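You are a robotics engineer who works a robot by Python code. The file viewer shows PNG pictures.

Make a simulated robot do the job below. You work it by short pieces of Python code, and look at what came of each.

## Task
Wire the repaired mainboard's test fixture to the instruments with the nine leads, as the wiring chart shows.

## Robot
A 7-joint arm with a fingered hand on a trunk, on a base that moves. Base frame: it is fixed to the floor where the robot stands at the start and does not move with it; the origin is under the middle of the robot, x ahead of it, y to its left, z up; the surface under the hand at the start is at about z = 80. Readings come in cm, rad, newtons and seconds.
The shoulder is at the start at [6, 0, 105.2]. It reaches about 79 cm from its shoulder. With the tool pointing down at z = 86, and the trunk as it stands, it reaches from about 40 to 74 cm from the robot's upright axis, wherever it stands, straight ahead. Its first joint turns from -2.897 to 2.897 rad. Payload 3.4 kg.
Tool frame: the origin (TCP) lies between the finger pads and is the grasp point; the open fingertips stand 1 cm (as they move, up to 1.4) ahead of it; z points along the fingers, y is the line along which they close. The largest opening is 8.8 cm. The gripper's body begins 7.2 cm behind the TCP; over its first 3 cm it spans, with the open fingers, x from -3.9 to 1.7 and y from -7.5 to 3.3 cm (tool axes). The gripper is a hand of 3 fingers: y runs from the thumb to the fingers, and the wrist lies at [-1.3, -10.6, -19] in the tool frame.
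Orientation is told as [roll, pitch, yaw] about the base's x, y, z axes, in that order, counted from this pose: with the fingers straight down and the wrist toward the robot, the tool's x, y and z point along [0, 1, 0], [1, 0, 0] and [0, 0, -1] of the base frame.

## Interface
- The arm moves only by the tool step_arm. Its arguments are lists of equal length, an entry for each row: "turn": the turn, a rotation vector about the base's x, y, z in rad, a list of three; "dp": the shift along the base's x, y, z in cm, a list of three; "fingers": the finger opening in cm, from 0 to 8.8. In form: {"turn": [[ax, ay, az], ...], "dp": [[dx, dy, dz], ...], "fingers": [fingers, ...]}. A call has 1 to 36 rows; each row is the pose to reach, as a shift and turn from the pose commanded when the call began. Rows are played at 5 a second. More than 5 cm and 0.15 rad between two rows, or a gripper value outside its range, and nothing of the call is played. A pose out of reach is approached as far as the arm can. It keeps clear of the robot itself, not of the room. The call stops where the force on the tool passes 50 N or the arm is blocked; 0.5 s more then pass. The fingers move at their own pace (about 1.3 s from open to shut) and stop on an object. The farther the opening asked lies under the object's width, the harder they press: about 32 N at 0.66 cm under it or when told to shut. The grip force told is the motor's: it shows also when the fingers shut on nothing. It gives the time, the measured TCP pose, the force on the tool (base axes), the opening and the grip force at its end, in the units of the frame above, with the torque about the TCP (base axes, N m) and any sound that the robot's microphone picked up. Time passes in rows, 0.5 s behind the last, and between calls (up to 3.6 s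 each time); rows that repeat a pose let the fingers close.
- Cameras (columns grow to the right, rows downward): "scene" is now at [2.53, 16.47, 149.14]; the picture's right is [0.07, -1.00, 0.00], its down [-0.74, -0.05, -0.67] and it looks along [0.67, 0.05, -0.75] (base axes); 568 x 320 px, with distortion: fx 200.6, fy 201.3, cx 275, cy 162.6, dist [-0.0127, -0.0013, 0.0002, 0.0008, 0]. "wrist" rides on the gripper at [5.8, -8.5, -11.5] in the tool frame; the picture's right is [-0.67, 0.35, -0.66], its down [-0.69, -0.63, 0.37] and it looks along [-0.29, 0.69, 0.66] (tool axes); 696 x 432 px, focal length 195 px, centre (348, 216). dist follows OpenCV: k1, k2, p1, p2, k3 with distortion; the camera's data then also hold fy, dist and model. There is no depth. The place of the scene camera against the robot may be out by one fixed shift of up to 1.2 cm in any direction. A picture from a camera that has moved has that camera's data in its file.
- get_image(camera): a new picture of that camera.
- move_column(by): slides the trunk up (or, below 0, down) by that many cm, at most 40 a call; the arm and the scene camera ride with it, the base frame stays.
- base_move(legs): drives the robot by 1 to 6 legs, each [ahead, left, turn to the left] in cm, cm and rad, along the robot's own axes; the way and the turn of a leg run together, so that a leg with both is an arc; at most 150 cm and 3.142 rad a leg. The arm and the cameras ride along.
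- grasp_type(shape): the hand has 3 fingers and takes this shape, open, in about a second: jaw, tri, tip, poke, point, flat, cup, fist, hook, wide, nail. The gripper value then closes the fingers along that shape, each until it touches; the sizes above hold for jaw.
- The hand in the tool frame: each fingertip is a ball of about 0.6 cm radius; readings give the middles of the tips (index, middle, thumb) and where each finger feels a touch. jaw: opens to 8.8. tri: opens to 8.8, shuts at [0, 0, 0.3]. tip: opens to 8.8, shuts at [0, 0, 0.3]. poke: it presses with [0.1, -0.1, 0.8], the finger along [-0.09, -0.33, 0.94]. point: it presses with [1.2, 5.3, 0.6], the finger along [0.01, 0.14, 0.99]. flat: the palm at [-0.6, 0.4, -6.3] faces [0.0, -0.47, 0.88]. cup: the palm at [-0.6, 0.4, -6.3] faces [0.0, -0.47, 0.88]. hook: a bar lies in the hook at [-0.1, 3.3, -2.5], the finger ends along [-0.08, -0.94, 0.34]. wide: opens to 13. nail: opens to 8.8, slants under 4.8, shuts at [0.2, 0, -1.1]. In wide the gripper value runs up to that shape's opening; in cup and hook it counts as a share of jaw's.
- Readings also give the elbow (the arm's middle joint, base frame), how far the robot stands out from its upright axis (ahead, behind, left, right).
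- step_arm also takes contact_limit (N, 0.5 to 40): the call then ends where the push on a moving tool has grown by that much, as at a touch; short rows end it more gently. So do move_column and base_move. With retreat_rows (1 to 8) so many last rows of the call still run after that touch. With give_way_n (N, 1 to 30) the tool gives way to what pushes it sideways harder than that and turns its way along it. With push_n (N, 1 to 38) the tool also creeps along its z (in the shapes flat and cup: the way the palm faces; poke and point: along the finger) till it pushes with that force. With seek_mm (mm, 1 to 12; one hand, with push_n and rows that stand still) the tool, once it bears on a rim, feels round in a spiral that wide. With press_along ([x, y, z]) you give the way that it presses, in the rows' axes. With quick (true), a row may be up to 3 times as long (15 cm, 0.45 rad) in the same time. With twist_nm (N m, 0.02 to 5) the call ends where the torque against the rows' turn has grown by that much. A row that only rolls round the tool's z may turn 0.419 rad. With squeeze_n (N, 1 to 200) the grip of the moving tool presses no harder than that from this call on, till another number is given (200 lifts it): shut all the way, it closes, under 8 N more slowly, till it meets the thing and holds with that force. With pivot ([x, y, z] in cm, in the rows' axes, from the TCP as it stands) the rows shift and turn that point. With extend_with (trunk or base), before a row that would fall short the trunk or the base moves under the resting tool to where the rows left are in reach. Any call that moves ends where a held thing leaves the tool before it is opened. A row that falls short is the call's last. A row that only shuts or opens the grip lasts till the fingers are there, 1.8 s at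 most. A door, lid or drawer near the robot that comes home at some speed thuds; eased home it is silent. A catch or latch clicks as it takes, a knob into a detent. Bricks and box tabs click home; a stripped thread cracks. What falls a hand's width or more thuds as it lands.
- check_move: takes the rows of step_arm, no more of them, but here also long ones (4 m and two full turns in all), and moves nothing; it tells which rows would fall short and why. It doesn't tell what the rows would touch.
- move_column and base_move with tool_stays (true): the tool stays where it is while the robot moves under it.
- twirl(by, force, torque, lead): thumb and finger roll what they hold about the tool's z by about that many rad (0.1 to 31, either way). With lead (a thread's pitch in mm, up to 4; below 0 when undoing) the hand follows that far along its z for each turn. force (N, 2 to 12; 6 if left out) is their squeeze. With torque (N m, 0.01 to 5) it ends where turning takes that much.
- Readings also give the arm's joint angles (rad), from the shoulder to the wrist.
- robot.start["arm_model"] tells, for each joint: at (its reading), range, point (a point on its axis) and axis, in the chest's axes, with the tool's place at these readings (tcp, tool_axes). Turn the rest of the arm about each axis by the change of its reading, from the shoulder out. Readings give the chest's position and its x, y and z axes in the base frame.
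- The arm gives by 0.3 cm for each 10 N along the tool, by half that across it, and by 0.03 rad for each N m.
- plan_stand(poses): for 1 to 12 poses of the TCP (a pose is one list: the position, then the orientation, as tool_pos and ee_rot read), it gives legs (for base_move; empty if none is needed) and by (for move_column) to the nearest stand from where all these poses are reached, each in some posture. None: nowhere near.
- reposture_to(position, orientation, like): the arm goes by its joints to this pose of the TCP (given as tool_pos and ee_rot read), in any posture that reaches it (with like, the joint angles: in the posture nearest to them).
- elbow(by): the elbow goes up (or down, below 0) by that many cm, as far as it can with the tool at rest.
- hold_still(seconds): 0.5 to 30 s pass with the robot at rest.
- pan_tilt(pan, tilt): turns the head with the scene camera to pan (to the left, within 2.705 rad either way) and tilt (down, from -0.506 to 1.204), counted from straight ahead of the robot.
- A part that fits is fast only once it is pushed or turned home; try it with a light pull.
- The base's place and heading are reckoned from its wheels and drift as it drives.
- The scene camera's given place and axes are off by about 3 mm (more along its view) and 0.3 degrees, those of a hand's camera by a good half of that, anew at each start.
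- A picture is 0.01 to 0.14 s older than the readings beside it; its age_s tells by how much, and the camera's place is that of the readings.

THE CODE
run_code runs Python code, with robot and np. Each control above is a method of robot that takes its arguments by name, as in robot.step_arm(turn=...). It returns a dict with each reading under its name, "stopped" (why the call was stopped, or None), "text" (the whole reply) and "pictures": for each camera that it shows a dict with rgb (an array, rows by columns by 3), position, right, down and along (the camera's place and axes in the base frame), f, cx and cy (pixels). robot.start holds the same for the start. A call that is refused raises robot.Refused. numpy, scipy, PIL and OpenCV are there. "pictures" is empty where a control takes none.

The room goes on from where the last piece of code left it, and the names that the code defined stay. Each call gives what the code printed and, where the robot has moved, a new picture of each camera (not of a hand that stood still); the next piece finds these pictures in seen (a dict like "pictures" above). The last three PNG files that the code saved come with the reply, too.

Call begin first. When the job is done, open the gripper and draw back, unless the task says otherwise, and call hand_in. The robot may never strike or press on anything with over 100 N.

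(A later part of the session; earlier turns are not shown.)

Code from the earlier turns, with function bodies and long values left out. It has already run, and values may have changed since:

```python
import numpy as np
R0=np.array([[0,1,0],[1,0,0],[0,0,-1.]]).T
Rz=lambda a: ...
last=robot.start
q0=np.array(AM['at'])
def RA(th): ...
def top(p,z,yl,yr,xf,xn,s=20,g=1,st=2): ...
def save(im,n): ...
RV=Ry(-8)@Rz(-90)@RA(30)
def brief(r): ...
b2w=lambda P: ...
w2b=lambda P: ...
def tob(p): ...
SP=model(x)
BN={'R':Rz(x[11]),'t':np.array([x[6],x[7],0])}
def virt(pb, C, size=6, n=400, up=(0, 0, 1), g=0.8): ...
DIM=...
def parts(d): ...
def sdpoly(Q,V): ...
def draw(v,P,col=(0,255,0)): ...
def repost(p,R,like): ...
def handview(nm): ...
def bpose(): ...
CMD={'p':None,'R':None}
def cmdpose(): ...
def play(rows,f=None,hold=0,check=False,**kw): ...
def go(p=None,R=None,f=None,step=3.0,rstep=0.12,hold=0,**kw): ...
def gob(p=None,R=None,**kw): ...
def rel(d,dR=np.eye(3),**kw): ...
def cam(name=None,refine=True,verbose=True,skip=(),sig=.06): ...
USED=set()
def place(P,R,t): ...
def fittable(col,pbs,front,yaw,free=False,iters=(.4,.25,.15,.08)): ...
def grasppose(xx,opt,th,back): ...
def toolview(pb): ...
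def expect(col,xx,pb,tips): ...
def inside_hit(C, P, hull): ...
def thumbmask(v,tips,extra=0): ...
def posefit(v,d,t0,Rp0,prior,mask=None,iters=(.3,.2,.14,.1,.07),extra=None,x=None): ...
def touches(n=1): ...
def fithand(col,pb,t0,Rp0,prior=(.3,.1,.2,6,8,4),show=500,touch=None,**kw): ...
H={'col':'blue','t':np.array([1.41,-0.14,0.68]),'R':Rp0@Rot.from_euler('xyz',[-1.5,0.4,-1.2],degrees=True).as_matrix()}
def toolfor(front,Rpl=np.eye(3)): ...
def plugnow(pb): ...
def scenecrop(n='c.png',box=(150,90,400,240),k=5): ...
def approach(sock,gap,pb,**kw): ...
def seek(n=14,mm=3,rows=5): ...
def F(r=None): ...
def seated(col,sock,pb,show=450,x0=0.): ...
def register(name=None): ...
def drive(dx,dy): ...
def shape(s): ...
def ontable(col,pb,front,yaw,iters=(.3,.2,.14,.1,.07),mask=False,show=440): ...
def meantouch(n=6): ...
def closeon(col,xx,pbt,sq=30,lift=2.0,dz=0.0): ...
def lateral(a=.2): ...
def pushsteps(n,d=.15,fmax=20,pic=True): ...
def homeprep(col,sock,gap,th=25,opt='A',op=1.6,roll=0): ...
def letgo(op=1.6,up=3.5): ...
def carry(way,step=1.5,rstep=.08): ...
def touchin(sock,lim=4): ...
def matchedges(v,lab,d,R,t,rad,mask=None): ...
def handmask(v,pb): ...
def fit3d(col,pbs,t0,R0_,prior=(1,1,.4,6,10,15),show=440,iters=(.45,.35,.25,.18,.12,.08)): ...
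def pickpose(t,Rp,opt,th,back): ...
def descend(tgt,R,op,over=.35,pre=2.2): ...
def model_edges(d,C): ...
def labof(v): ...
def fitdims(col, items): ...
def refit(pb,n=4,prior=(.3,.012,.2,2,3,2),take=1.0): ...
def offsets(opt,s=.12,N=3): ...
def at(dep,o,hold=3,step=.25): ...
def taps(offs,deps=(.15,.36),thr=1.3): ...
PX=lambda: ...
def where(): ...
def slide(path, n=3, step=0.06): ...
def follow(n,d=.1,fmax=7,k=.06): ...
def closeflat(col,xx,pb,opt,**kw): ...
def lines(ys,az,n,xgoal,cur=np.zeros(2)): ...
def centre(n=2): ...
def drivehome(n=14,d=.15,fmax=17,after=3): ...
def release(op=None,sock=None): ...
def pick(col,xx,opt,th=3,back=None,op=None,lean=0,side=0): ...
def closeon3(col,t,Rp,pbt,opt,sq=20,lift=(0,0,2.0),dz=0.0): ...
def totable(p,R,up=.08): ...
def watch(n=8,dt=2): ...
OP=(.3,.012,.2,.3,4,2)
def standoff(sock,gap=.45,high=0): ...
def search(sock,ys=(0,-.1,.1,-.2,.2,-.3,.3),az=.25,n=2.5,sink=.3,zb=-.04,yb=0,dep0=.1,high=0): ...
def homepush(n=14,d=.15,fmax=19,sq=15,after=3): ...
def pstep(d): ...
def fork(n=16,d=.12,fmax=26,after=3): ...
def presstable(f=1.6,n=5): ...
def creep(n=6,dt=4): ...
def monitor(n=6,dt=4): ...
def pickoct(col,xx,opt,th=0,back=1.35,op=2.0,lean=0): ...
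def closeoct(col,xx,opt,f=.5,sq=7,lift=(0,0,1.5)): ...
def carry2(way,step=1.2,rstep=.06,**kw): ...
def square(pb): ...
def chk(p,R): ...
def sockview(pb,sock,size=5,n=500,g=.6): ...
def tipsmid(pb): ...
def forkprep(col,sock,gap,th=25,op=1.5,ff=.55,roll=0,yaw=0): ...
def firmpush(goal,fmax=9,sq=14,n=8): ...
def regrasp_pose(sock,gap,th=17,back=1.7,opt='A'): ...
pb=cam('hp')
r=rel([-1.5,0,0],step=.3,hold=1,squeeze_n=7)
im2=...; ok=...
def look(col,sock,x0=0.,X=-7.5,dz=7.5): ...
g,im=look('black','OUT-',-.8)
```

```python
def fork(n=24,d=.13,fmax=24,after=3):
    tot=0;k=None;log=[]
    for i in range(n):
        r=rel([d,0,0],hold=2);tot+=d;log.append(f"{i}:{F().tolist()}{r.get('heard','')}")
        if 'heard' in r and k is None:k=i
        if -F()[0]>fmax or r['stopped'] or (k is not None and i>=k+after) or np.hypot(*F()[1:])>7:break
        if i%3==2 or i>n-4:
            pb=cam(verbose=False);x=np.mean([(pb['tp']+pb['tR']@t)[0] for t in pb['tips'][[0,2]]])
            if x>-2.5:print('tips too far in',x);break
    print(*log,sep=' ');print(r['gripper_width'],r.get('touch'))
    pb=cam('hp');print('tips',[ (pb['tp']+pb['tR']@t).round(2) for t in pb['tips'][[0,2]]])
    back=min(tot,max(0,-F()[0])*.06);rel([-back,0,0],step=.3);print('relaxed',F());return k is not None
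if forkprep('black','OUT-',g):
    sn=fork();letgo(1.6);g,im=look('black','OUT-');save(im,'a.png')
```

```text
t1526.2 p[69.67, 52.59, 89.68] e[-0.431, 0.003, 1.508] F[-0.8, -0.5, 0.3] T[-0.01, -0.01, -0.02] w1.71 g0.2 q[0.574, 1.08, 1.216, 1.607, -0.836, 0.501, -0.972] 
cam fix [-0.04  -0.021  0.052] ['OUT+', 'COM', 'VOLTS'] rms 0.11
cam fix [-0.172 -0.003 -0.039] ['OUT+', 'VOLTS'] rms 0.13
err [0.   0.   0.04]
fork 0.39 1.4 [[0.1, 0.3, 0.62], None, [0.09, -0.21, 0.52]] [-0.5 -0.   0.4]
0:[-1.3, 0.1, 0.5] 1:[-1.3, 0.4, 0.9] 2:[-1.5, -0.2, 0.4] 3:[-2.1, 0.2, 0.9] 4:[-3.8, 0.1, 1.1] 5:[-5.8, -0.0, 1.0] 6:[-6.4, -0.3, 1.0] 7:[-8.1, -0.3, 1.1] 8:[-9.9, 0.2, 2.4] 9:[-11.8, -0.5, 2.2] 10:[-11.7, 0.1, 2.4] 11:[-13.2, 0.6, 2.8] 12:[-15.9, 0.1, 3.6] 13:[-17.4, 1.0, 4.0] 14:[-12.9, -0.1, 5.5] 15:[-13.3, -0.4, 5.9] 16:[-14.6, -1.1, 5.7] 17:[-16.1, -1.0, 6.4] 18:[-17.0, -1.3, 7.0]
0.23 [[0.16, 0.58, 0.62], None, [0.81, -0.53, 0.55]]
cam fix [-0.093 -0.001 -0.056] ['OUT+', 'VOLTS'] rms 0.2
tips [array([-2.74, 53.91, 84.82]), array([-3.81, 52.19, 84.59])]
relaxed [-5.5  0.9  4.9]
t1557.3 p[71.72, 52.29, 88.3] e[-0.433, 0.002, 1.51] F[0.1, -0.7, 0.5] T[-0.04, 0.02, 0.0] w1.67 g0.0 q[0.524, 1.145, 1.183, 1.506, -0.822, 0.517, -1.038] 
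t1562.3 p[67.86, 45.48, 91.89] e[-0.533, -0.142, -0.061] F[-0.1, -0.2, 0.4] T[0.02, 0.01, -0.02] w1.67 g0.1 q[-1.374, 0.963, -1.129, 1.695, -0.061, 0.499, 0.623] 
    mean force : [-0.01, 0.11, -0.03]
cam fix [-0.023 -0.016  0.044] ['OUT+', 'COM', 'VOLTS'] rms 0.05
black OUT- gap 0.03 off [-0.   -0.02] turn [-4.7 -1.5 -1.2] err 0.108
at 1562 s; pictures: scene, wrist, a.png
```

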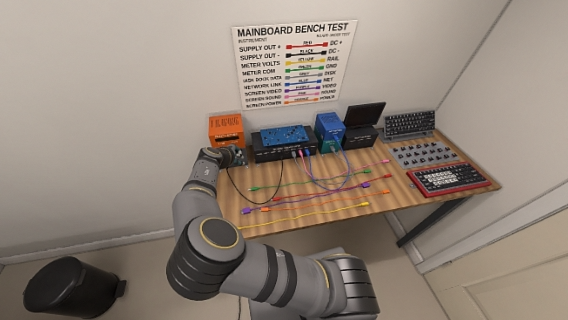

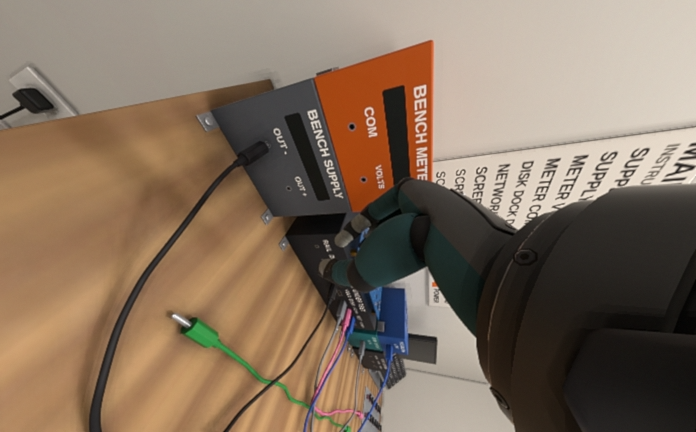

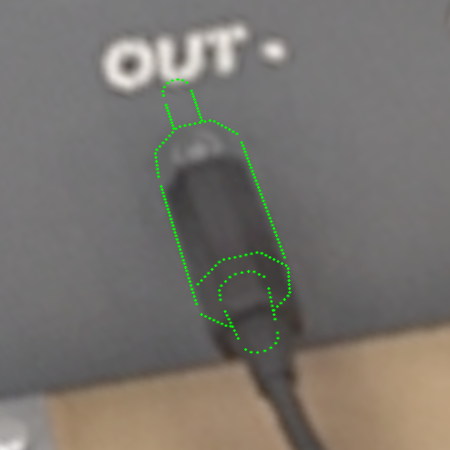

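```python
g,im=look('black','OUT-',-.85)
def jawprep(col,sock,gap,th=21,back=1.85,op=1.7,dz=-.05,opt='A'):
    tg,R=regrasp_pose(sock,gap,th,back,opt);tg=tg+[0,0,dz]
    brief(gob(tg+[-1.5,0,5],R))
    if last['shape']!='jaw':shape('jaw')
    go(f=op,hold=5,squeeze_n=7)
    gob(tg+[-.3,0,2],R,step=1,hold=3);pb=cam('hp');r=rel(tg-pb['tp'],step=.3,contact_limit=3,hold=3)
    if r['stopped']:brief(r);return False
    pb=cam('hp');d=tg-pb['tp'];print('err',d.round(2));rel(np.clip(d*.7,-.25,.25),hold=2)
    r=rel([0,0,0],f=.3,hold=7,squeeze_n=7);print('grip',r['gripper_width'],r['gripper_force'],r.get('touch'),F())
    pb=cam('hp');H.update(col=col,t=pb['tR'].T@(SP[sock]+[-gap,0,0]-pb['tp']),R=pb['tR'].T,opt=opt,roll=0);print(H['t']);return True
def jawhome(sq=24,fmax=20,n=12,d=.15,after=2,xmax=.45):
    rel([0,0,0],hold=1,squeeze_n=sq);k=None
    for i in range(n):
        r=rel([d,0,0],hold=1);w=where();print(i,w.round(2),F(),r['ft_torque'],r['gripper_width'],r['gripper_force'],r.get('heard',''))
        if 'heard' in r and k is None:k=i
        if -F()[0]>fmax or r['stopped'] or w[0]>xmax or (k is not None and i>=k+after):break
    f=F();rel([max(-.8,f[0]*.045),0,0],step=.25,hold=1,squeeze_n=7);print('eased',F(),where());return k is not None
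if jawprep('black','OUT-',g):
    centre(1);sn=jawhome()
```

```text
t1563.0 p[67.87, 45.48, 91.89] e[-0.533, -0.142, -0.061] F[0.1, -0.2, 0.5] T[0.0, -0.01, -0.03] w1.67 g0.0 q[-1.372, 0.963, -1.127, 1.695, -0.061, 0.499, 0.623] 
    mean force : [0.41, -0.22, -0.17]
cam fix [-0.025 -0.026  0.04 ] ['OUT+', 'COM', 'VOLTS'] rms 0.05
black OUT- gap 0.81 off [ 0.01 -0.03] turn [-4.6  0.2 -2. ] err 0.103
t1567.3 p[71.63, 52.29, 89.61] e[-0.373, -0.006, 1.51] F[-0.2, -0.8, -0.8] T[-0.03, -0.03, 0.02] w1.67 g0.0 q[0.478, 1.075, 1.115, 1.443, -0.576, 0.571, -1.171] 
cam fix [-0.171  0.035 -0.019] ['OUT+', 'VOLTS'] rms 0.17
cam fix [-0.275 -0.063  0.059] ['OUT+', 'VOLTS'] rms 0.16
err [-0.01 -0.01 -0.09]
grip 0.78 6.3 [[0.5, 0.71, 0.29], [-0.8, 0.71, 0.43], [-0.03, -0.6, 0.28]] [0.5 0.6 0.4]
cam fix [-0.148  0.083  0.006] ['OUT+', 'VOLTS'] rms 0.12
[-1.753  0.014  0.861]
centre [1.1 0.7 1.1] -> [ 1.7  0.2 -0.2]
0 [-0.82 53.04 84.71] [-2.8  2.1  0.1] [0.01, 0.0, 0.04] 0.75 23.0 
1 [-0.74 53.   84.71] [-4.7  0.7 -0.4] [0.0, 0.03, 0.09] 0.74 22.1 
2 [-0.71 53.03 84.71] [-6.9  1.6  0.7] [-0.05, 0.0, 0.02] 0.74 22.5 
3 [-0.57 53.   84.72] [-9.3  1.3  0.6] [-0.01, 0.01, 0.06] 0.75 21.1 
4 [-0.53 53.02 84.76] [-9.2 -0.1 -0.4] [-0.01, 0.06, 0.08] 0.75 21.5 
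5 [-0.44 53.03 84.7 ] [-12.6  -0.4  -0.5] [-0.01, 0.05, 0.05] 0.76 22.0 
6 [-0.41 53.03 84.69] [-13.3  -0.6   0.9] [-0.03, 0.06, 0.06] 0.76 22.2 
7 [-0.07 52.97 84.7 ] [-10.   -0.4  -0.4] [0.03, 0.03, 0.03] 0.76 21.3 snap
8 [-0.05 52.98 84.69] [-11.2  -1.1   0.1] [0.0, 0.01, 0.01] 0.76 21.8 
9 [-0.02 53.01 84.7 ] [-16.2  -2.8   0.9] [0.02, 0.03, 0.02] 0.77 22.5 
eased [ 1.1 -0.1  2.3] [-0.078 52.889 84.734]
at 1588 s; pictures: scene, wrist
```

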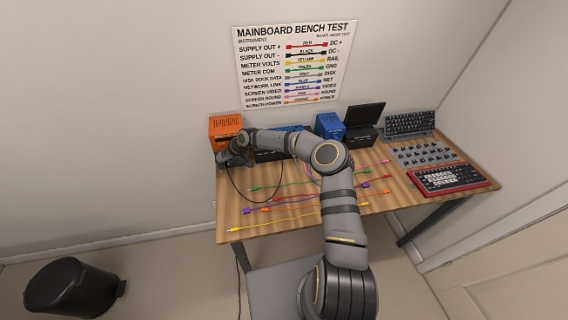

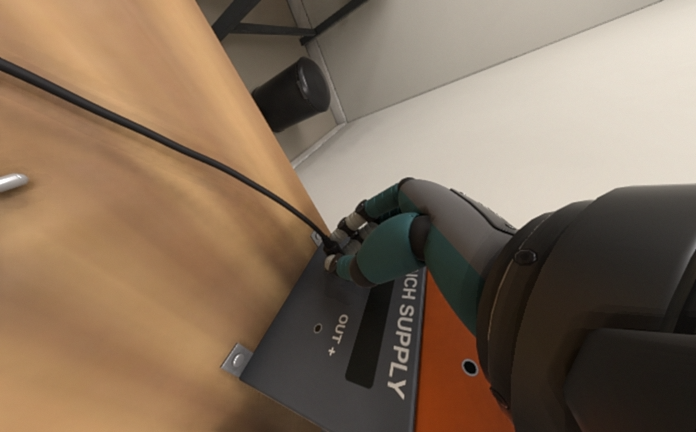

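```python
release(1.7,'OUT-')
g,im=look('black','OUT-',-.2);save(im,'a.png')
brief(gob([-16,30,100],Rz(-90)@RA(12),hold=2));pb=cam('ov',refine=False)
save(top(pb,80.5,60,-25,2,-34,12),'b.png')
```

```text
relaxed [ 0.4 -0.2  2.2]
open [ 0.1 -0.   0.5] None
t1592.8 p[72.61, 52.19, 87.7] e[-0.371, -0.004, 1.51] F[0.4, 0.1, 0.1] T[-0.02, 0.02, -0.03] w1.7 g0.1 q[0.452, 1.14, 1.103, 1.384, -0.602, 0.576, -1.196] 
t1598.1 p[67.96, 45.4, 91.93] e[-0.523, -0.14, -0.059] F[-0.4, 1.2, 0.2] T[-0.02, -0.01, -0.01] w1.7 g0.1 q[-1.386, 0.962, -1.145, 1.707, -0.028, 0.49, 0.593] 
    mean force : [0.12, -0.27, -0.12]
cam fix [ 0.018 -0.018  0.051] ['RAIL', 'OUT+', 'COM', 'VOLTS'] rms 0.11
black OUT- gap -0.04 off [ 0.   -0.02] turn [-3.8  1.3 -0.9] err 0.101
t1600.5 p[58.41, 30.07, 100.19] e[-0.207, 0.001, -0.061] F[0.4, 0.4, 0.4] T[0.03, 0.01, 0.05] w1.7 g0.0 q[-2.128, 0.216, -2.157, 2.192, -0.059, 0.428, 0.04] 
    mean force : [-0.36, -0.18, 0.23]
at 1601 s; pictures: scene, wrist, a.png, b.png
```

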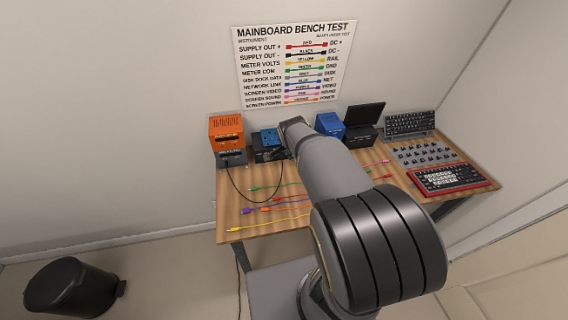

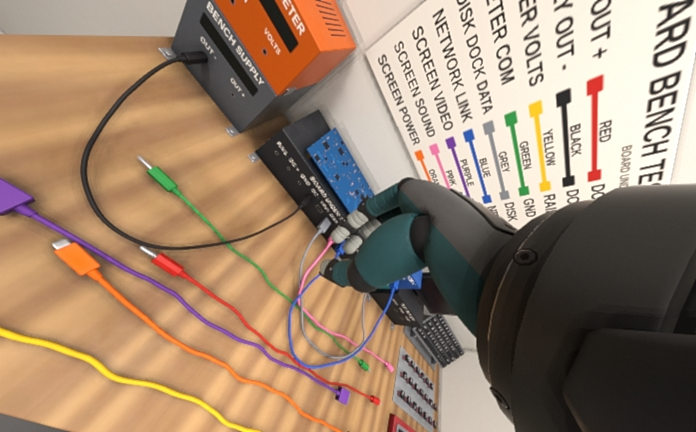

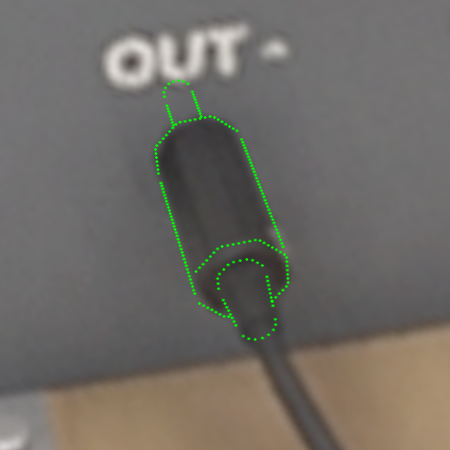

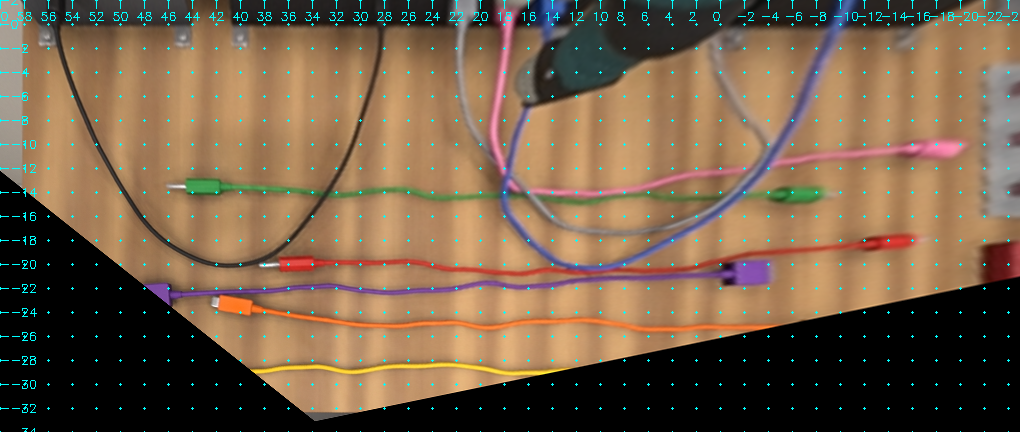

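```python
shape('jaw');go(f=2,hold=3,squeeze_n=7)
repost(b2w([-14,30,100]),BN['R']@R0,q0);CMD['p']=None
drive(0,-18)
brief(gob([-9,-5,90],Rz(-90)@RA(15),hold=3));pb=register('r');pb=cam('r')
brief(gob([-14,-19,88],Rz(-90)@RA(8),hold=3));pb=cam('r')
save(top(pb,80.6,6,-24,-6,-32,28),'b.png')
```

```text
t1607.9 p[60.36, 30.2, 100.03] e[0.0, 0.0, -0.06] F[0.1, 0.0, -0.2] T[-0.01, -0.01, 0.0] w2.11 g0.0 q[-0.197, -0.047, -0.276, 2.121, 0.023, 0.419, -0.052] 
base [13.11, 14.76, -0.013] None [52.4, 26.6, 27.3, 27.2]
t1611.5 p[63.19, -5.21, 90.02] e[-0.263, 0.001, -0.059] F[-1.2, -0.5, 0.6] T[0.01, 0.0, -0.03] w2.11 g0.0 q[0.305, 0.38, -0.119, 1.955, 0.457, 0.133, -0.878] 
    mean force : [0.42, -0.67, -0.4]
cam fix [0.145 0.065 0.064] ['POWER', 'sSOUND'] rms 0.02
rot [ 0.298 -0.056 -0.256]
BN [72.349 -0.812  0.   ] -3.6632328288135536
cam fix [-0.    -0.042  0.013] ['POWER', 'sSOUND'] rms 0.22
t1613.4 p[56.96, -18.97, 88.04] e[-0.136, 0.0, -0.063] F[0.5, 0.5, -0.5] T[-0.04, 0.03, -0.03] w2.11 g0.1 q[1.101, 0.585, 0.332, 1.737, 0.585, 0.36, -1.37] 
    mean force : [-0.16, -0.01, -0.02]
cam fix [0.062 0.034 0.021] ['sSOUND', 'sPOWER', 'sVIDEO'] rms 0.09
at 1613 s; pictures: scene, wrist, b.png
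```

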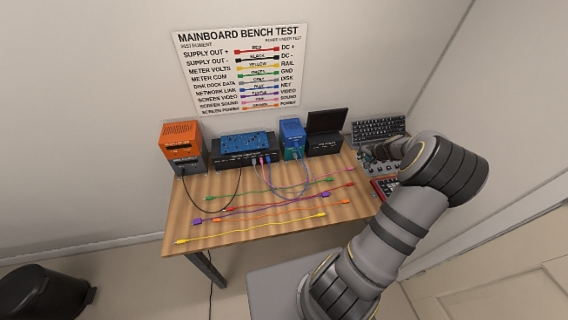

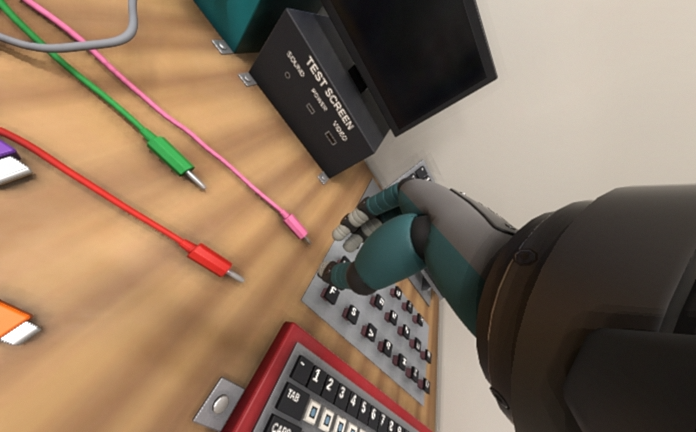

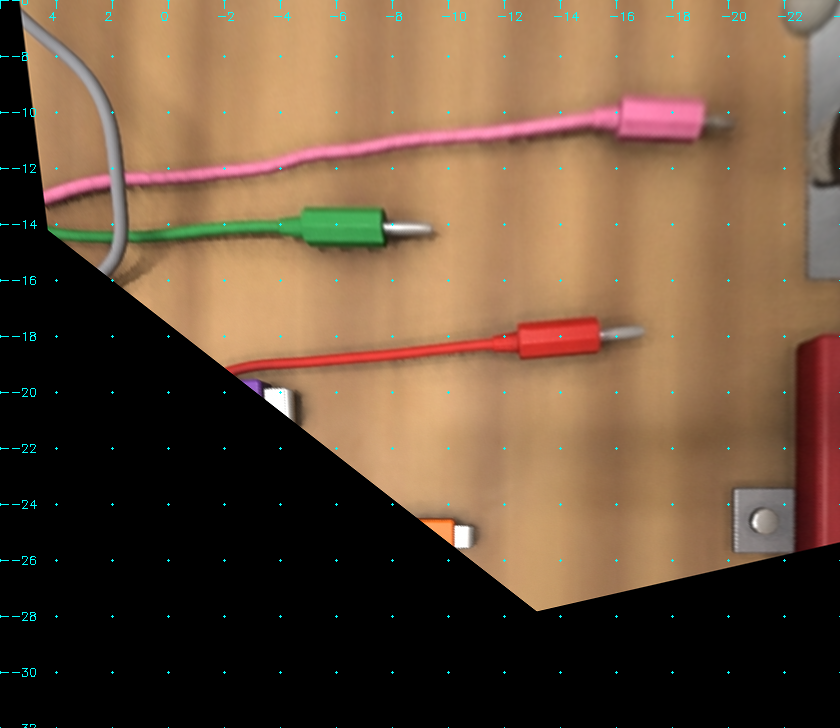

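```python
xx,im=ontable('red',pb,[-17.95,-15.35],-85)
x3,im=pickoct('red',xx,'A',th=2,back=1.75);save(im,'b.png')
im=closeoct('red',x3,'A');H['roll']=0;save(im,'a.png')
if last.get('touch') and abs(H['t'][2]-.35)<.3:
    ok=carry2([(-21,-13,85,-90,3),(-26,-6,89,-85,8),(-27,8,93,-60,10)],contact_limit=4)
    scenecrop(box=(150,110,380,260),k=4)
```

```text
red on table [-17.98 -15.3   80.03 -84.98] err 0.024
t1614.8 p[53.43, -13.35, 85.84] e[-0.039, -0.003, 0.02] F[0.0, -0.5, 0.3] T[0.0, 0.01, -0.02] w2.11 g0.1 q[1.323, 0.538, 0.536, 1.967, 0.709, 0.353, -1.587] 
cam fix [0.08  0.012 0.058] ['sSOUND', 'sPOWER', 'sVIDEO'] rms 0.12
STOPPED: stopped in row 12: the force on the tool changed by as much as was asked; the commanded pose now lies on the row's line, as far along as the tool got []
t1620.8 p[53.54, -13.19, 81.06] e[-0.036, -0.003, 0.018] F[0.2, 0.7, 0.9] T[0.01, -0.08, -0.01] w2.13 g0.0 q[1.372, 0.709, 0.593, 1.958, 0.721, 0.223, -1.7] STOP: stopped in row 12: the force on the tool changed by as much as was asked; the commanded pose now lies on the row's line, as far along as the tool got
    touch : [[0.78, 1.65, 1.03], None, None]
    stopped in row 12 : the force on the tool changed by as much as was asked; the commanded pose now lies on the row's line, as far along as the tool got
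cam fix [0.071 0.004 0.013] ['sSOUND', 'sPOWER', 'sVIDEO'] rms 0.13
tool [-18.095 -13.489  81.058] aim [-18.134 -13.549  81.13 ]
red on table [-18.02 -15.31  80.03 -85.29] err 0.031
pressed [ 1.1 -0.1  5.3] 1.47 [[0.86, 1.22, 0.86], [-0.77, 0.94, 0.59], [0.32, -1.34, 0.84]] tp [-18.04 -13.54  80.99] tips [[-16.9, -12.96, 80.68], [-16.73, -14.28, 80.63], [-19.22, -13.65, 80.74]]
red on table [-17.86 -15.37  80.03 -85.33] err 0.04
plug in tool [-1.82  0.02  0.43]
t1628.4 p[53.61, -13.26, 80.86] e[-0.037, -0.005, 0.018] F[1.4, 0.1, 6.0] T[0.02, -0.1, 0.0] w1.06 g7.8 q[1.375, 0.712, 0.597, 1.957, 0.721, 0.22, -1.703] 
    mean force : [1.75, 0.03, 5.99]
    touch : [[0.64, 0.92, 0.68], [-0.98, 0.69, 0.32], [0.0, -0.66, 0.23]]
tp [-17.99 -13.5   81.01] tips [[-16.92, -12.93, 80.64], [-16.73, -14.42, 80.76], [-19.2, -13.52, 80.88]]
t1629.9 p[53.41, -13.19, 82.14] e[-0.038, -0.001, 0.018] F[0.5, 0.6, -0.4] T[0.02, -0.01, 0.0] w1.06 g7.3 q[1.36, 0.665, 0.579, 1.963, 0.716, 0.253, -1.67] 
    touch : [[0.45, 0.54, 0.29], [-0.95, 0.74, 0.31], [0.04, -0.7, 0.32]]
expected [-1.86 -0.03  0.45]
touch [[0.52, 0.64, 0.28], [-1.01, 0.72, 0.37], [0.01, -0.69, 0.33]] w 1.06
in hand: shift [-0.03  0.   -0.01] roll,pitch,yaw [-0.   0.   0.4] front [-1.83 -0.05  0.45] err 0.039
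(-21, -13, 85, -90, 3) F [-0.4  0.5 -0.4] w 1.06 6.8 q [1.567, 0.475, 0.798, 2.208, 0.834, 0.124, -1.7]
(-26, -6, 89, -85, 8) F [-0.9  1.  -0.8] w 0.9 7.3 q [2.485, 0.283, 1.768, 2.562, 0.93, 0.103, -1.787]
STOPPED: None ['row 1 (row 1: joint 4 at its end (1 is at the shoulder); short by 1.2 cm and 0.035 rad)']
(-27, 8, 93, -60, 10) F [ 0.4 -0.7 -1. ] w 0.9 7.4 q [2.482, 0.283, 1.765, 2.562, 0.93, 0.103, -1.787]
at 1639 s; pictures: scene, wrist, b.png, a.png, c.png
```

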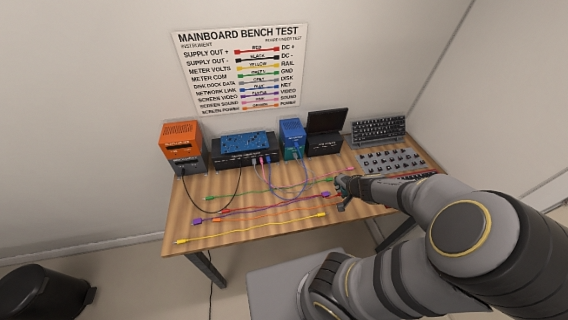

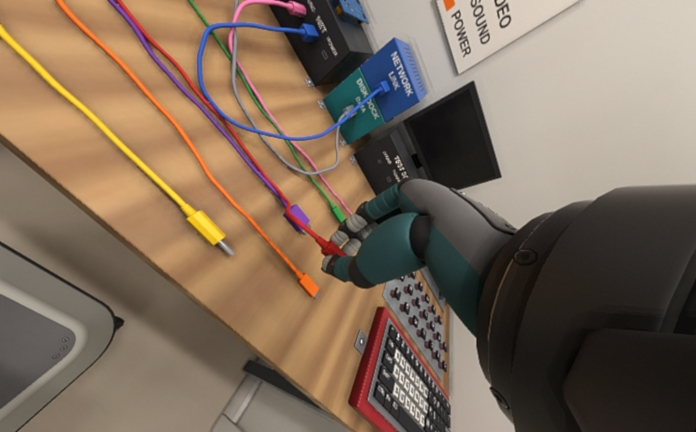

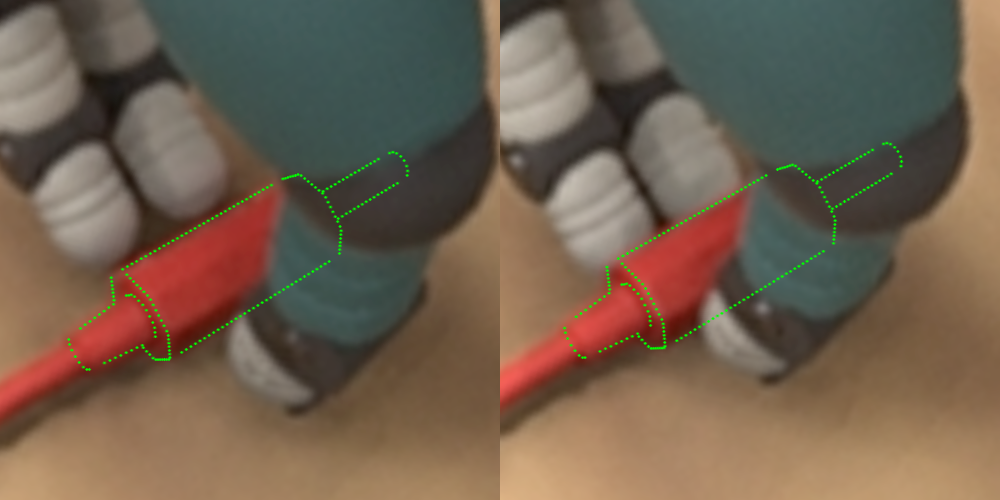

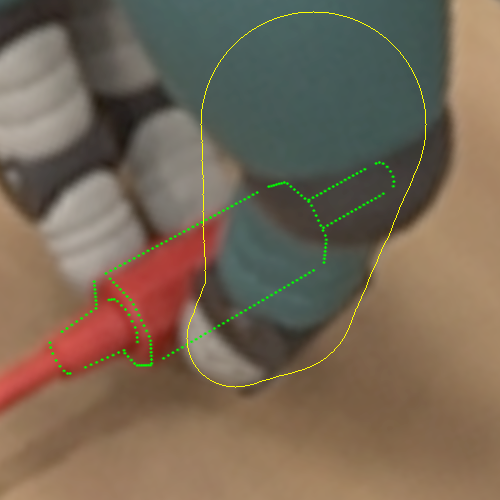

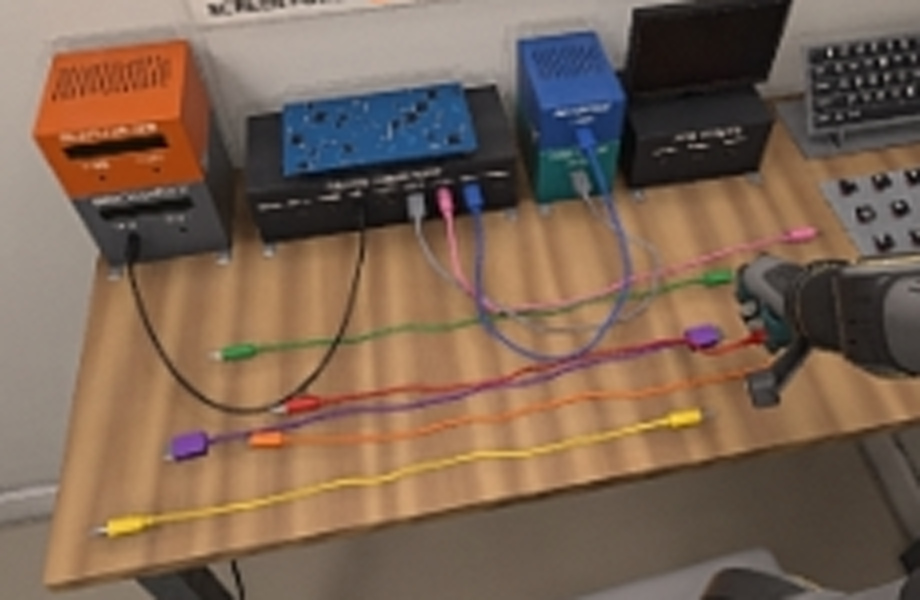

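```python
ok=carry2([(-20,-4,91,-45,8),(-20,6,95,-20,10)],contact_limit=4)
scenecrop('b.png',box=(150,110,380,260),k=4)
if ok:ok=carry2([(-18,20,95,-10,10),(-11,33,90,0,5)],contact_limit=4)
scenecrop(box=(150,110,380,260),k=4)
im=refit(None,3,prior=OP);save(im,'a.png')
```

```text
(-20, -4, 91, -45, 8) F [-0.4 -0.2 -0.4] w 0.9 7.2 q [1.817, 0.377, 1.152, 2.199, 0.517, 0.606, -1.93]
(-20, 6, 95, -20, 10) F [ 0.  -0.4  0.2] w 0.9 6.9 q [1.967, 0.257, 1.501, 2.225, 0.562, 0.84, -2.093]
(-18, 20, 95, -10, 10) F [ 0.3  0.  -0.9] w 0.9 7.2 q [1.536, 0.171, 1.492, 2.232, 0.696, 0.716, -1.983]
(-11, 33, 90, 0, 5) F [ 0.1  1.4 -0.8] w 1.01 7.1 q [0.457, 0.677, 0.838, 1.737, 0.19, 0.637, -1.513]
touch [[0.5, 0.61, 0.3], [-1.0, 0.59, 0.41], [0.01, -0.65, 0.3]] w 1.02
in hand: shift [0.03 0.   0.03] roll,pitch,yaw [-0.  -2.2  0.1] front [-1.86 -0.05  0.42] err 0.034
at 1661 s; pictures: scene, wrist, b.png, c.png, a.png
```

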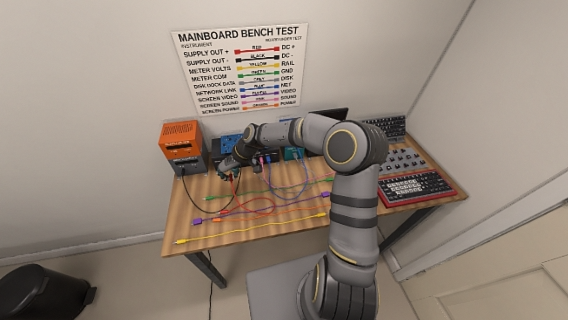

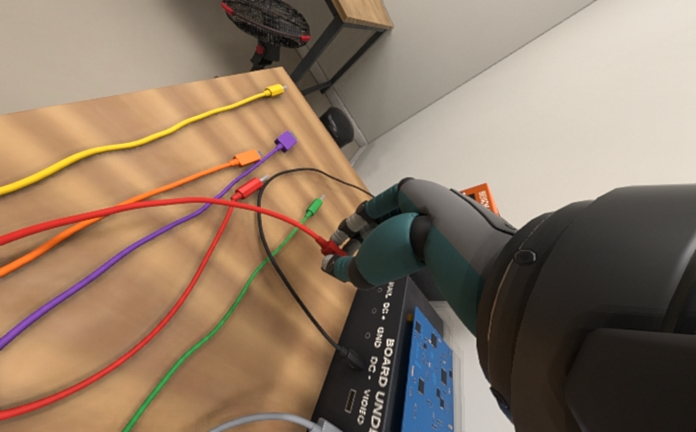

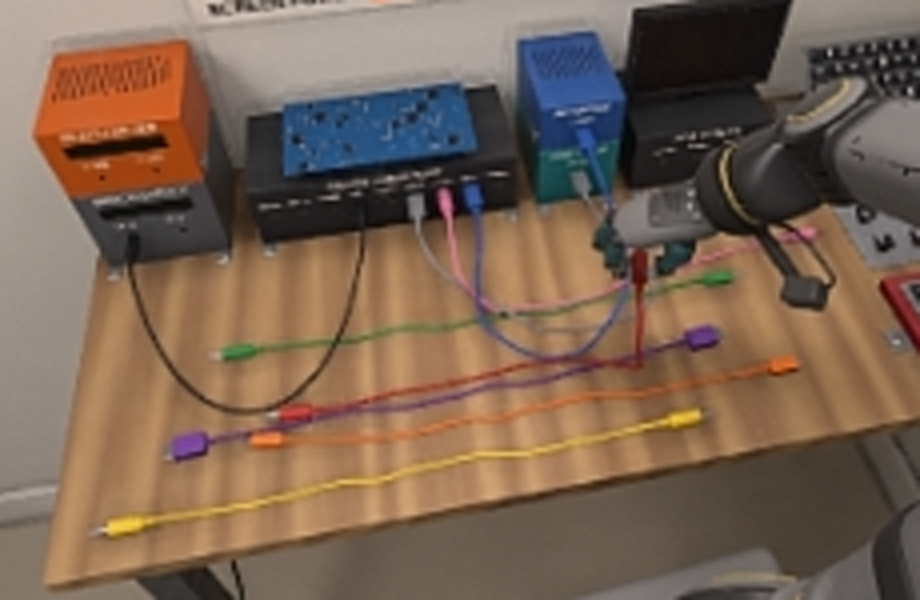

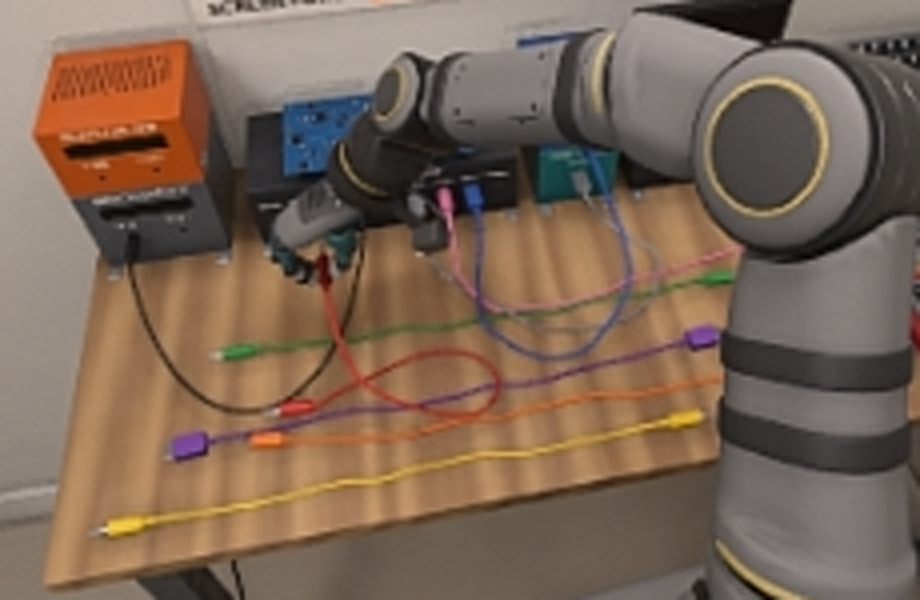

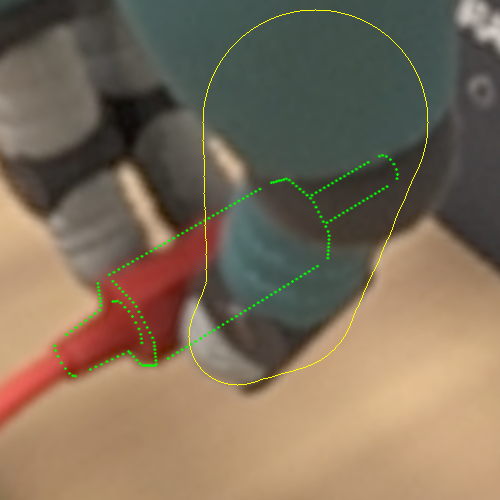

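```python
ok=carry2([(-6,35.4,85.3,0,0)],contact_limit=4)
im=refit(None,2,prior=OP)
ok=search('DC+');print(ok)
if ok:
    im2=refit(None,2,prior=OP);save(np.hstack([im,im2]),'a.png');w=where();print(w)
    if w[0]>-1.3:
        centre(1);sn=jawhome(n=14,xmax=.3)
```

```text
(-6, 35.4, 85.3, 0, 0) F [ 0.2  0.7 -0.9] w 1.01 6.9 q [0.213, 0.986, 0.684, 1.292, 0.101, 0.827, -1.419]
touch [[0.5, 0.55, 0.31], [-1.01, 0.6, 0.4], [-0.02, -0.7, 0.29]] w 1.01
in hand: shift [-0.    0.    0.04] roll,pitch,yaw [-0.  -1.8 -0.5] front [-1.86 -0.09  0.38] err 0.036
cam fix [-0.09   0.08   0.004] ['DC+', 'GND'] rms 0.03
move [ 3.98 -0.08 -0.81]
cam fix [-0.061  0.077  0.011] ['GND'] rms 0.02
standoff (array([-2.135, 35.419, 84.557]), array([-0.356,  0.039, -0.099])) F [ 0.1  0.  -0.2] [[0.46, 0.6, 0.3], [-0.93, 0.59, 0.3], [-0.02, -0.7, 0.33]]
first [-1.59 35.36 84.63] [ 0.1   0.25 -0.05]
0 [-0.89 35.25 84.55] [-1.7 -0.4 -0.5] 1.01 [[0.53, 0.6, 0.32], [-0.87, 0.63, 0.46], [-0.02, -0.69, 0.27]] 
True
touch [[0.52, 0.58, 0.29], [-0.82, 0.57, 0.42], [-0.02, -0.74, 0.24]] w 1.01
in hand: shift [-0.05  0.    0.03] roll,pitch,yaw [-0.  -1.1 -1.1] front [-1.81 -0.12  0.35] err 0.041
[-0.962 35.293 84.654]
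centre [-1.3 -0.3 -0.4] -> [-1.  -0.5  0.3]
0 [-0.89 35.3  84.54] [-2.8 -1.  -0.9] [-0.01, 0.02, -0.04] 0.69 15.7 
1 [-0.74 35.38 84.59] [-4.1 -0.9 -0.1] [-0.01, 0.03, -0.03] 0.7 10.1 
2 [-0.59 35.36 84.65] [-3.6 -0.2 -0.9] [0.01, 0.0, -0.03] 0.68 9.9 
3 [-0.44 35.25 84.54] [-2.9  0.6  0.4] [0.0, 0.04, 0.01] 0.59 5.8 
4 [-0.35 35.42 84.73] [-3.2  0.5  0.2] [0.03, 0.03, -0.03] 0.68 9.5 
5 [-0.25 35.33 84.66] [-5.   0.2  0.1] [0.01, 0.0, -0.03] 0.72 10.8 
6 [-0.06 35.29 84.73] [-6.9 -0.6  0.2] [-0.01, 0.02, 0.0] 0.67 7.3 
7 [-0.   35.45 84.74] [-7.7 -0.9  0.2] [-0.02, 0.06, -0.01] 0.67 8.7 
8 [ 0.21 35.42 84.75] [-5.6  0.1  3.2] [-0.03, 0.02, 0.04] 0.72 4.5 
9 [ 0.28 35.3  84.82] [-6.7  0.1  3.3] [-0.03, -0.02, 0.09] 0.74 5.0 
10 [ 0.37 35.32 84.88] [-9.7 -1.   4.5] [0.0, -0.04, 0.13] 0.75 5.2 
eased [-2.1  0.3  4. ] [ 0.34  35.326 84.924]
at 1691 s; pictures: scene, wrist, a.png
```

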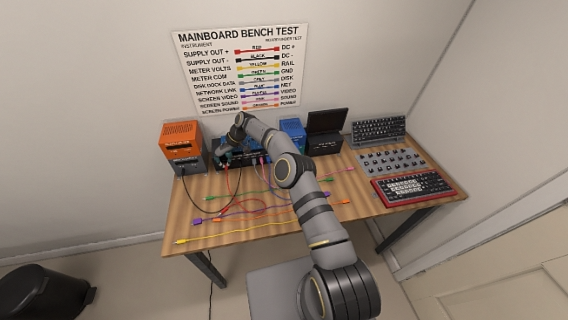

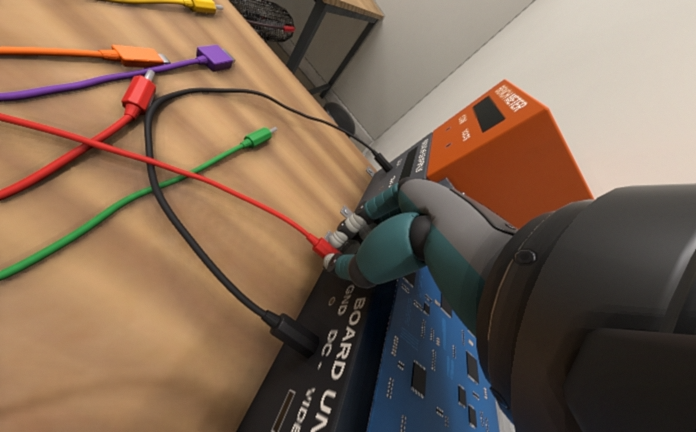

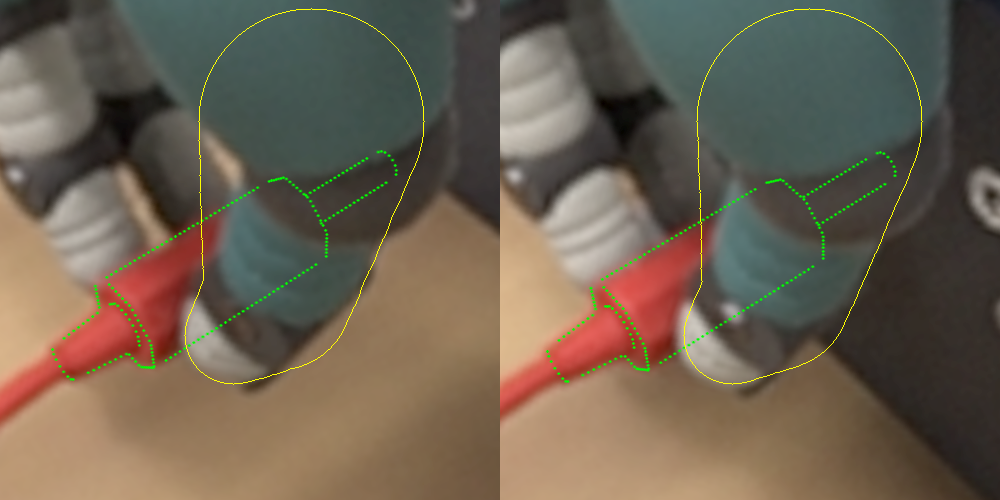

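```python
go(f=1.7,hold=5);print(F());rel([-.6,0,.2],step=.3);brief(rel([-1.2,0,3],step=.8,contact_limit=8));rel([-4,0,2],step=2);USED.add('DC+')
g,im=look('red','DC+',-.45);save(im,'b.png')
if jawprep('red','DC+',g,th=18):
    centre(1);sn=jawhome()
    release(1.7);g,im=look('red','DC+',-.2);save(im,'a.png')
```

```text
[-0.6 -0.2  0.2]
t1697.0 p[71.35, 34.61, 88.09] e[0.031, 0.0, 1.504] F[-0.3, -0.3, -0.3] T[0.01, 0.01, 0.02] w1.6 g0.0 q[0.091, 1.134, 0.635, 0.869, 0.075, 1.094, -1.365] 
t1701.9 p[66.63, 28.2, 92.13] e[-0.518, -0.147, -0.059] F[0.0, 0.1, 0.4] T[-0.02, -0.02, 0.0] w1.6 g0.2 q[-1.386, 0.881, -1.077, 1.738, -0.232, 0.501, 0.761] 
    mean force : [0.15, -0.14, 0.42]
cam fix [-0.044 -0.034 -0.086] ['RAIL', 'GND', 'VIDEO'] rms 0.1
red DC+ gap 0.41 off [0.01 0.03] turn [ 1.3 -4.1  0.9] err 0.053
t1705.3 p[70.96, 34.89, 89.59] e[-0.312, 0.001, 1.513] F[0.0, 0.4, 0.7] T[-0.02, 0.01, 0.02] w1.6 g0.0 q[0.45, 1.077, 1.108, 1.396, -0.529, 0.646, -1.175] 
cam fix [-0.    -0.018 -0.045] ['GND', 'VIDEO'] rms 0.06
cam fix [-0.048 -0.011 -0.066] ['GND'] rms 0.02
err [-0.11 -0.05  0.08]
grip 0.93 6.9 [[0.47, 0.62, 0.28], [-0.87, 0.56, 0.45], [-0.02, -0.7, 0.17]] [-0.1  1.1 -0.2]
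[-1.658 -0.1    0.754]
centre [-0.3  1.3  0.1] -> [-0.2  0.8  0.2]
0 [-0.51 35.46 84.53] [-3.8  0.4 -0.2] [0.02, 0.0, 0.05] 0.69 18.1 
1 [-0.44 35.46 84.57] [-4.6  0.7 -0.4] [-0.01, 0.0, 0.05] 0.66 17.3 
2 [-0.3  35.43 84.57] [-6.9  1.8 -0.4] [0.0, 0.01, 0.06] 0.68 18.1 
3 [-0.18 35.28 84.64] [-4.8  0.1  0.5] [-0.02, -0.05, -0.04] 0.67 19.9 
4 [-0.08 35.38 84.52] [-8.3  0.3  0.5] [-0.01, -0.07, 0.02] 0.69 21.1 
5 [-0.   35.5  84.45] [-14.2  -0.7  -0.9] [-0.01, 0.01, 0.01] 0.76 22.4 
6 [ 0.   35.42 84.49] [-16.1  -1.1   0. ] [-0.01, -0.03, 0.03] 0.76 22.0 
7 [ 0.01 35.43 84.5 ] [-16.3  -1.1  -0.2] [0.02, -0.06, 0.04] 0.74 22.1 
8 [ 0.33 35.47 84.43] [-13.5  -0.9  -0.2] [0.0, 0.0, 0.0] 0.72 18.6 snap
9 [ 0.6  35.32 84.47] [-11.8  -1.1  -0.2] [0.02, -0.01, -0.06] 0.6 16.4 
eased [-4.   0.2  0.8] [ 0.393 35.415 84.384]
relaxed [-1.4  0.8 -0. ]
open [-0.3  0.1 -0.3] None
t1731.3 p[71.89, 34.7, 87.77] e[-0.31, 0.001, 1.511] F[-0.6, 0.6, -0.2] T[0.01, 0.0, 0.02] w1.48 g0.2 q[0.417, 1.133, 1.077, 1.337, -0.529, 0.639, -1.213] 
t1736.6 p[66.73, 27.96, 92.15] e[-0.527, -0.144, -0.063] F[0.2, 0.1, 0.3] T[0.0, 0.0, -0.03] w1.48 g0.0 q[-1.408, 0.92, -1.122, 1.735, -0.134, 0.504, 0.684] 
    mean force : [0.01, -0.15, 0.08]
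cam fix [ 0.02  -0.078  0.146] ['RAIL', 'GND', 'VIDEO'] rms 0.09
red DC+ gap -0.1 off [-0.02  0.03] turn [ 1.2 -1.8  1.4] err 0.051
at 1737 s; pictures: scene, wrist, b.png, a.png
```

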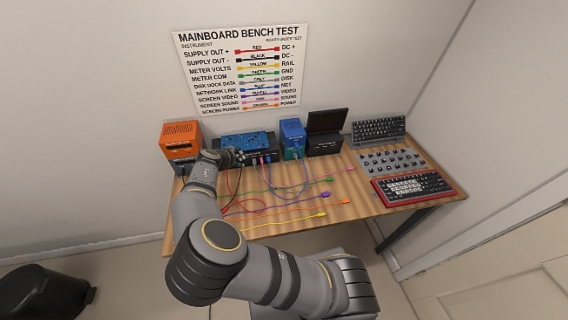

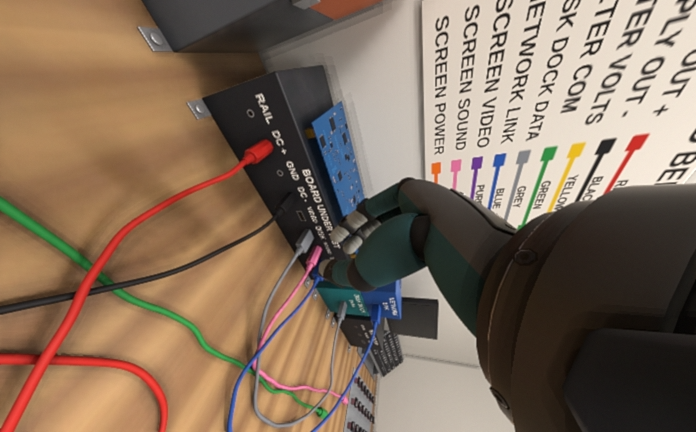

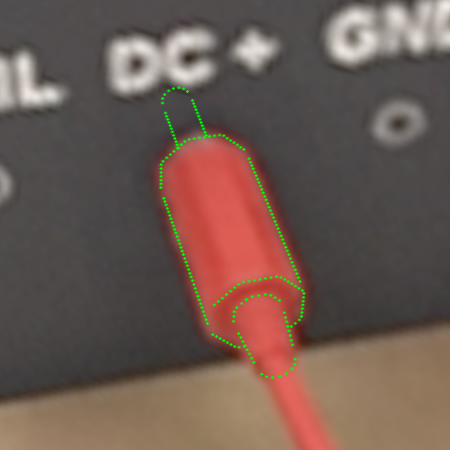

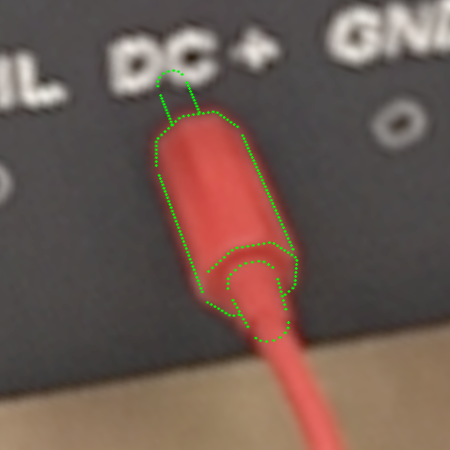

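```python
def home(X=-14,Y=None,z=100):
    Y=Y if Y is not None else w2b(np.r_[last['robot x, y, heading'][:2],0])[1]+2
    p,_=bpose();gob([min(p[0],-9),p[1],max(p[2],96)],step=2.5);gob([X,Y,z],R0);repost(b2w([X,Y,z]),BN['R']@R0,q0);CMD['p']=None
home();drive(-1,15)
brief(gob([-10,36,92],Rz(-90)@RA(15),hold=3));pb=register('r')
brief(gob([-16,33,90],Rz(-90)@RA(0),hold=3));pb=cam('r')
save(top(pb,80.6,52,22,-8,-32,30),'b.png');print(last['robot x, y, heading'])
```

```text
t1743.2 p[59.25, 13.64, 100.03] e[0.002, 0.0, -0.064] F[0.5, 0.5, -1.1] T[0.01, -0.02, -0.03] w1.48 g0.0 q[-0.082, -0.08, -0.115, 2.155, -0.037, 0.421, 0.042] 
base [11.62, 29.65, -0.012] None [51.4, 27.0, 27.0, 26.9]
t1746.8 p[64.34, 35.68, 92.11] e[-0.263, 0.0, -0.065] F[-0.2, 0.3, 0.0] T[-0.01, 0.02, 0.0] w1.48 g0.0 q[-0.36, 0.34, -0.084, 1.936, -0.939, 0.476, 1.021] 
    mean force : [0.44, 0.56, -0.27]
cam fix [-0.066  0.02   0.048] ['RAIL', 'GND', 'VOLTS'] rms 0.08
rot [-0.071 -0.067 -0.034]
BN [72.394 -0.842  0.   ] -3.6872809368083153
t1749.0 p[58.43, 33.25, 89.97] e[-0.004, 0.004, -0.066] F[1.3, 0.4, 0.0] T[0.01, 0.0, 0.01] w1.48 g0.0 q[-0.176, 0.148, -0.073, 2.272, -0.796, 0.12, 0.92] 
    mean force : [-0.34, 0.36, -0.06]
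cam fix [-0.013  0.023  0.023] ['RAIL', 'GND', 'VOLTS'] rms 0.07
[11.62, 29.63, -0.012]
at 1749 s; pictures: scene, wrist, b.png
```

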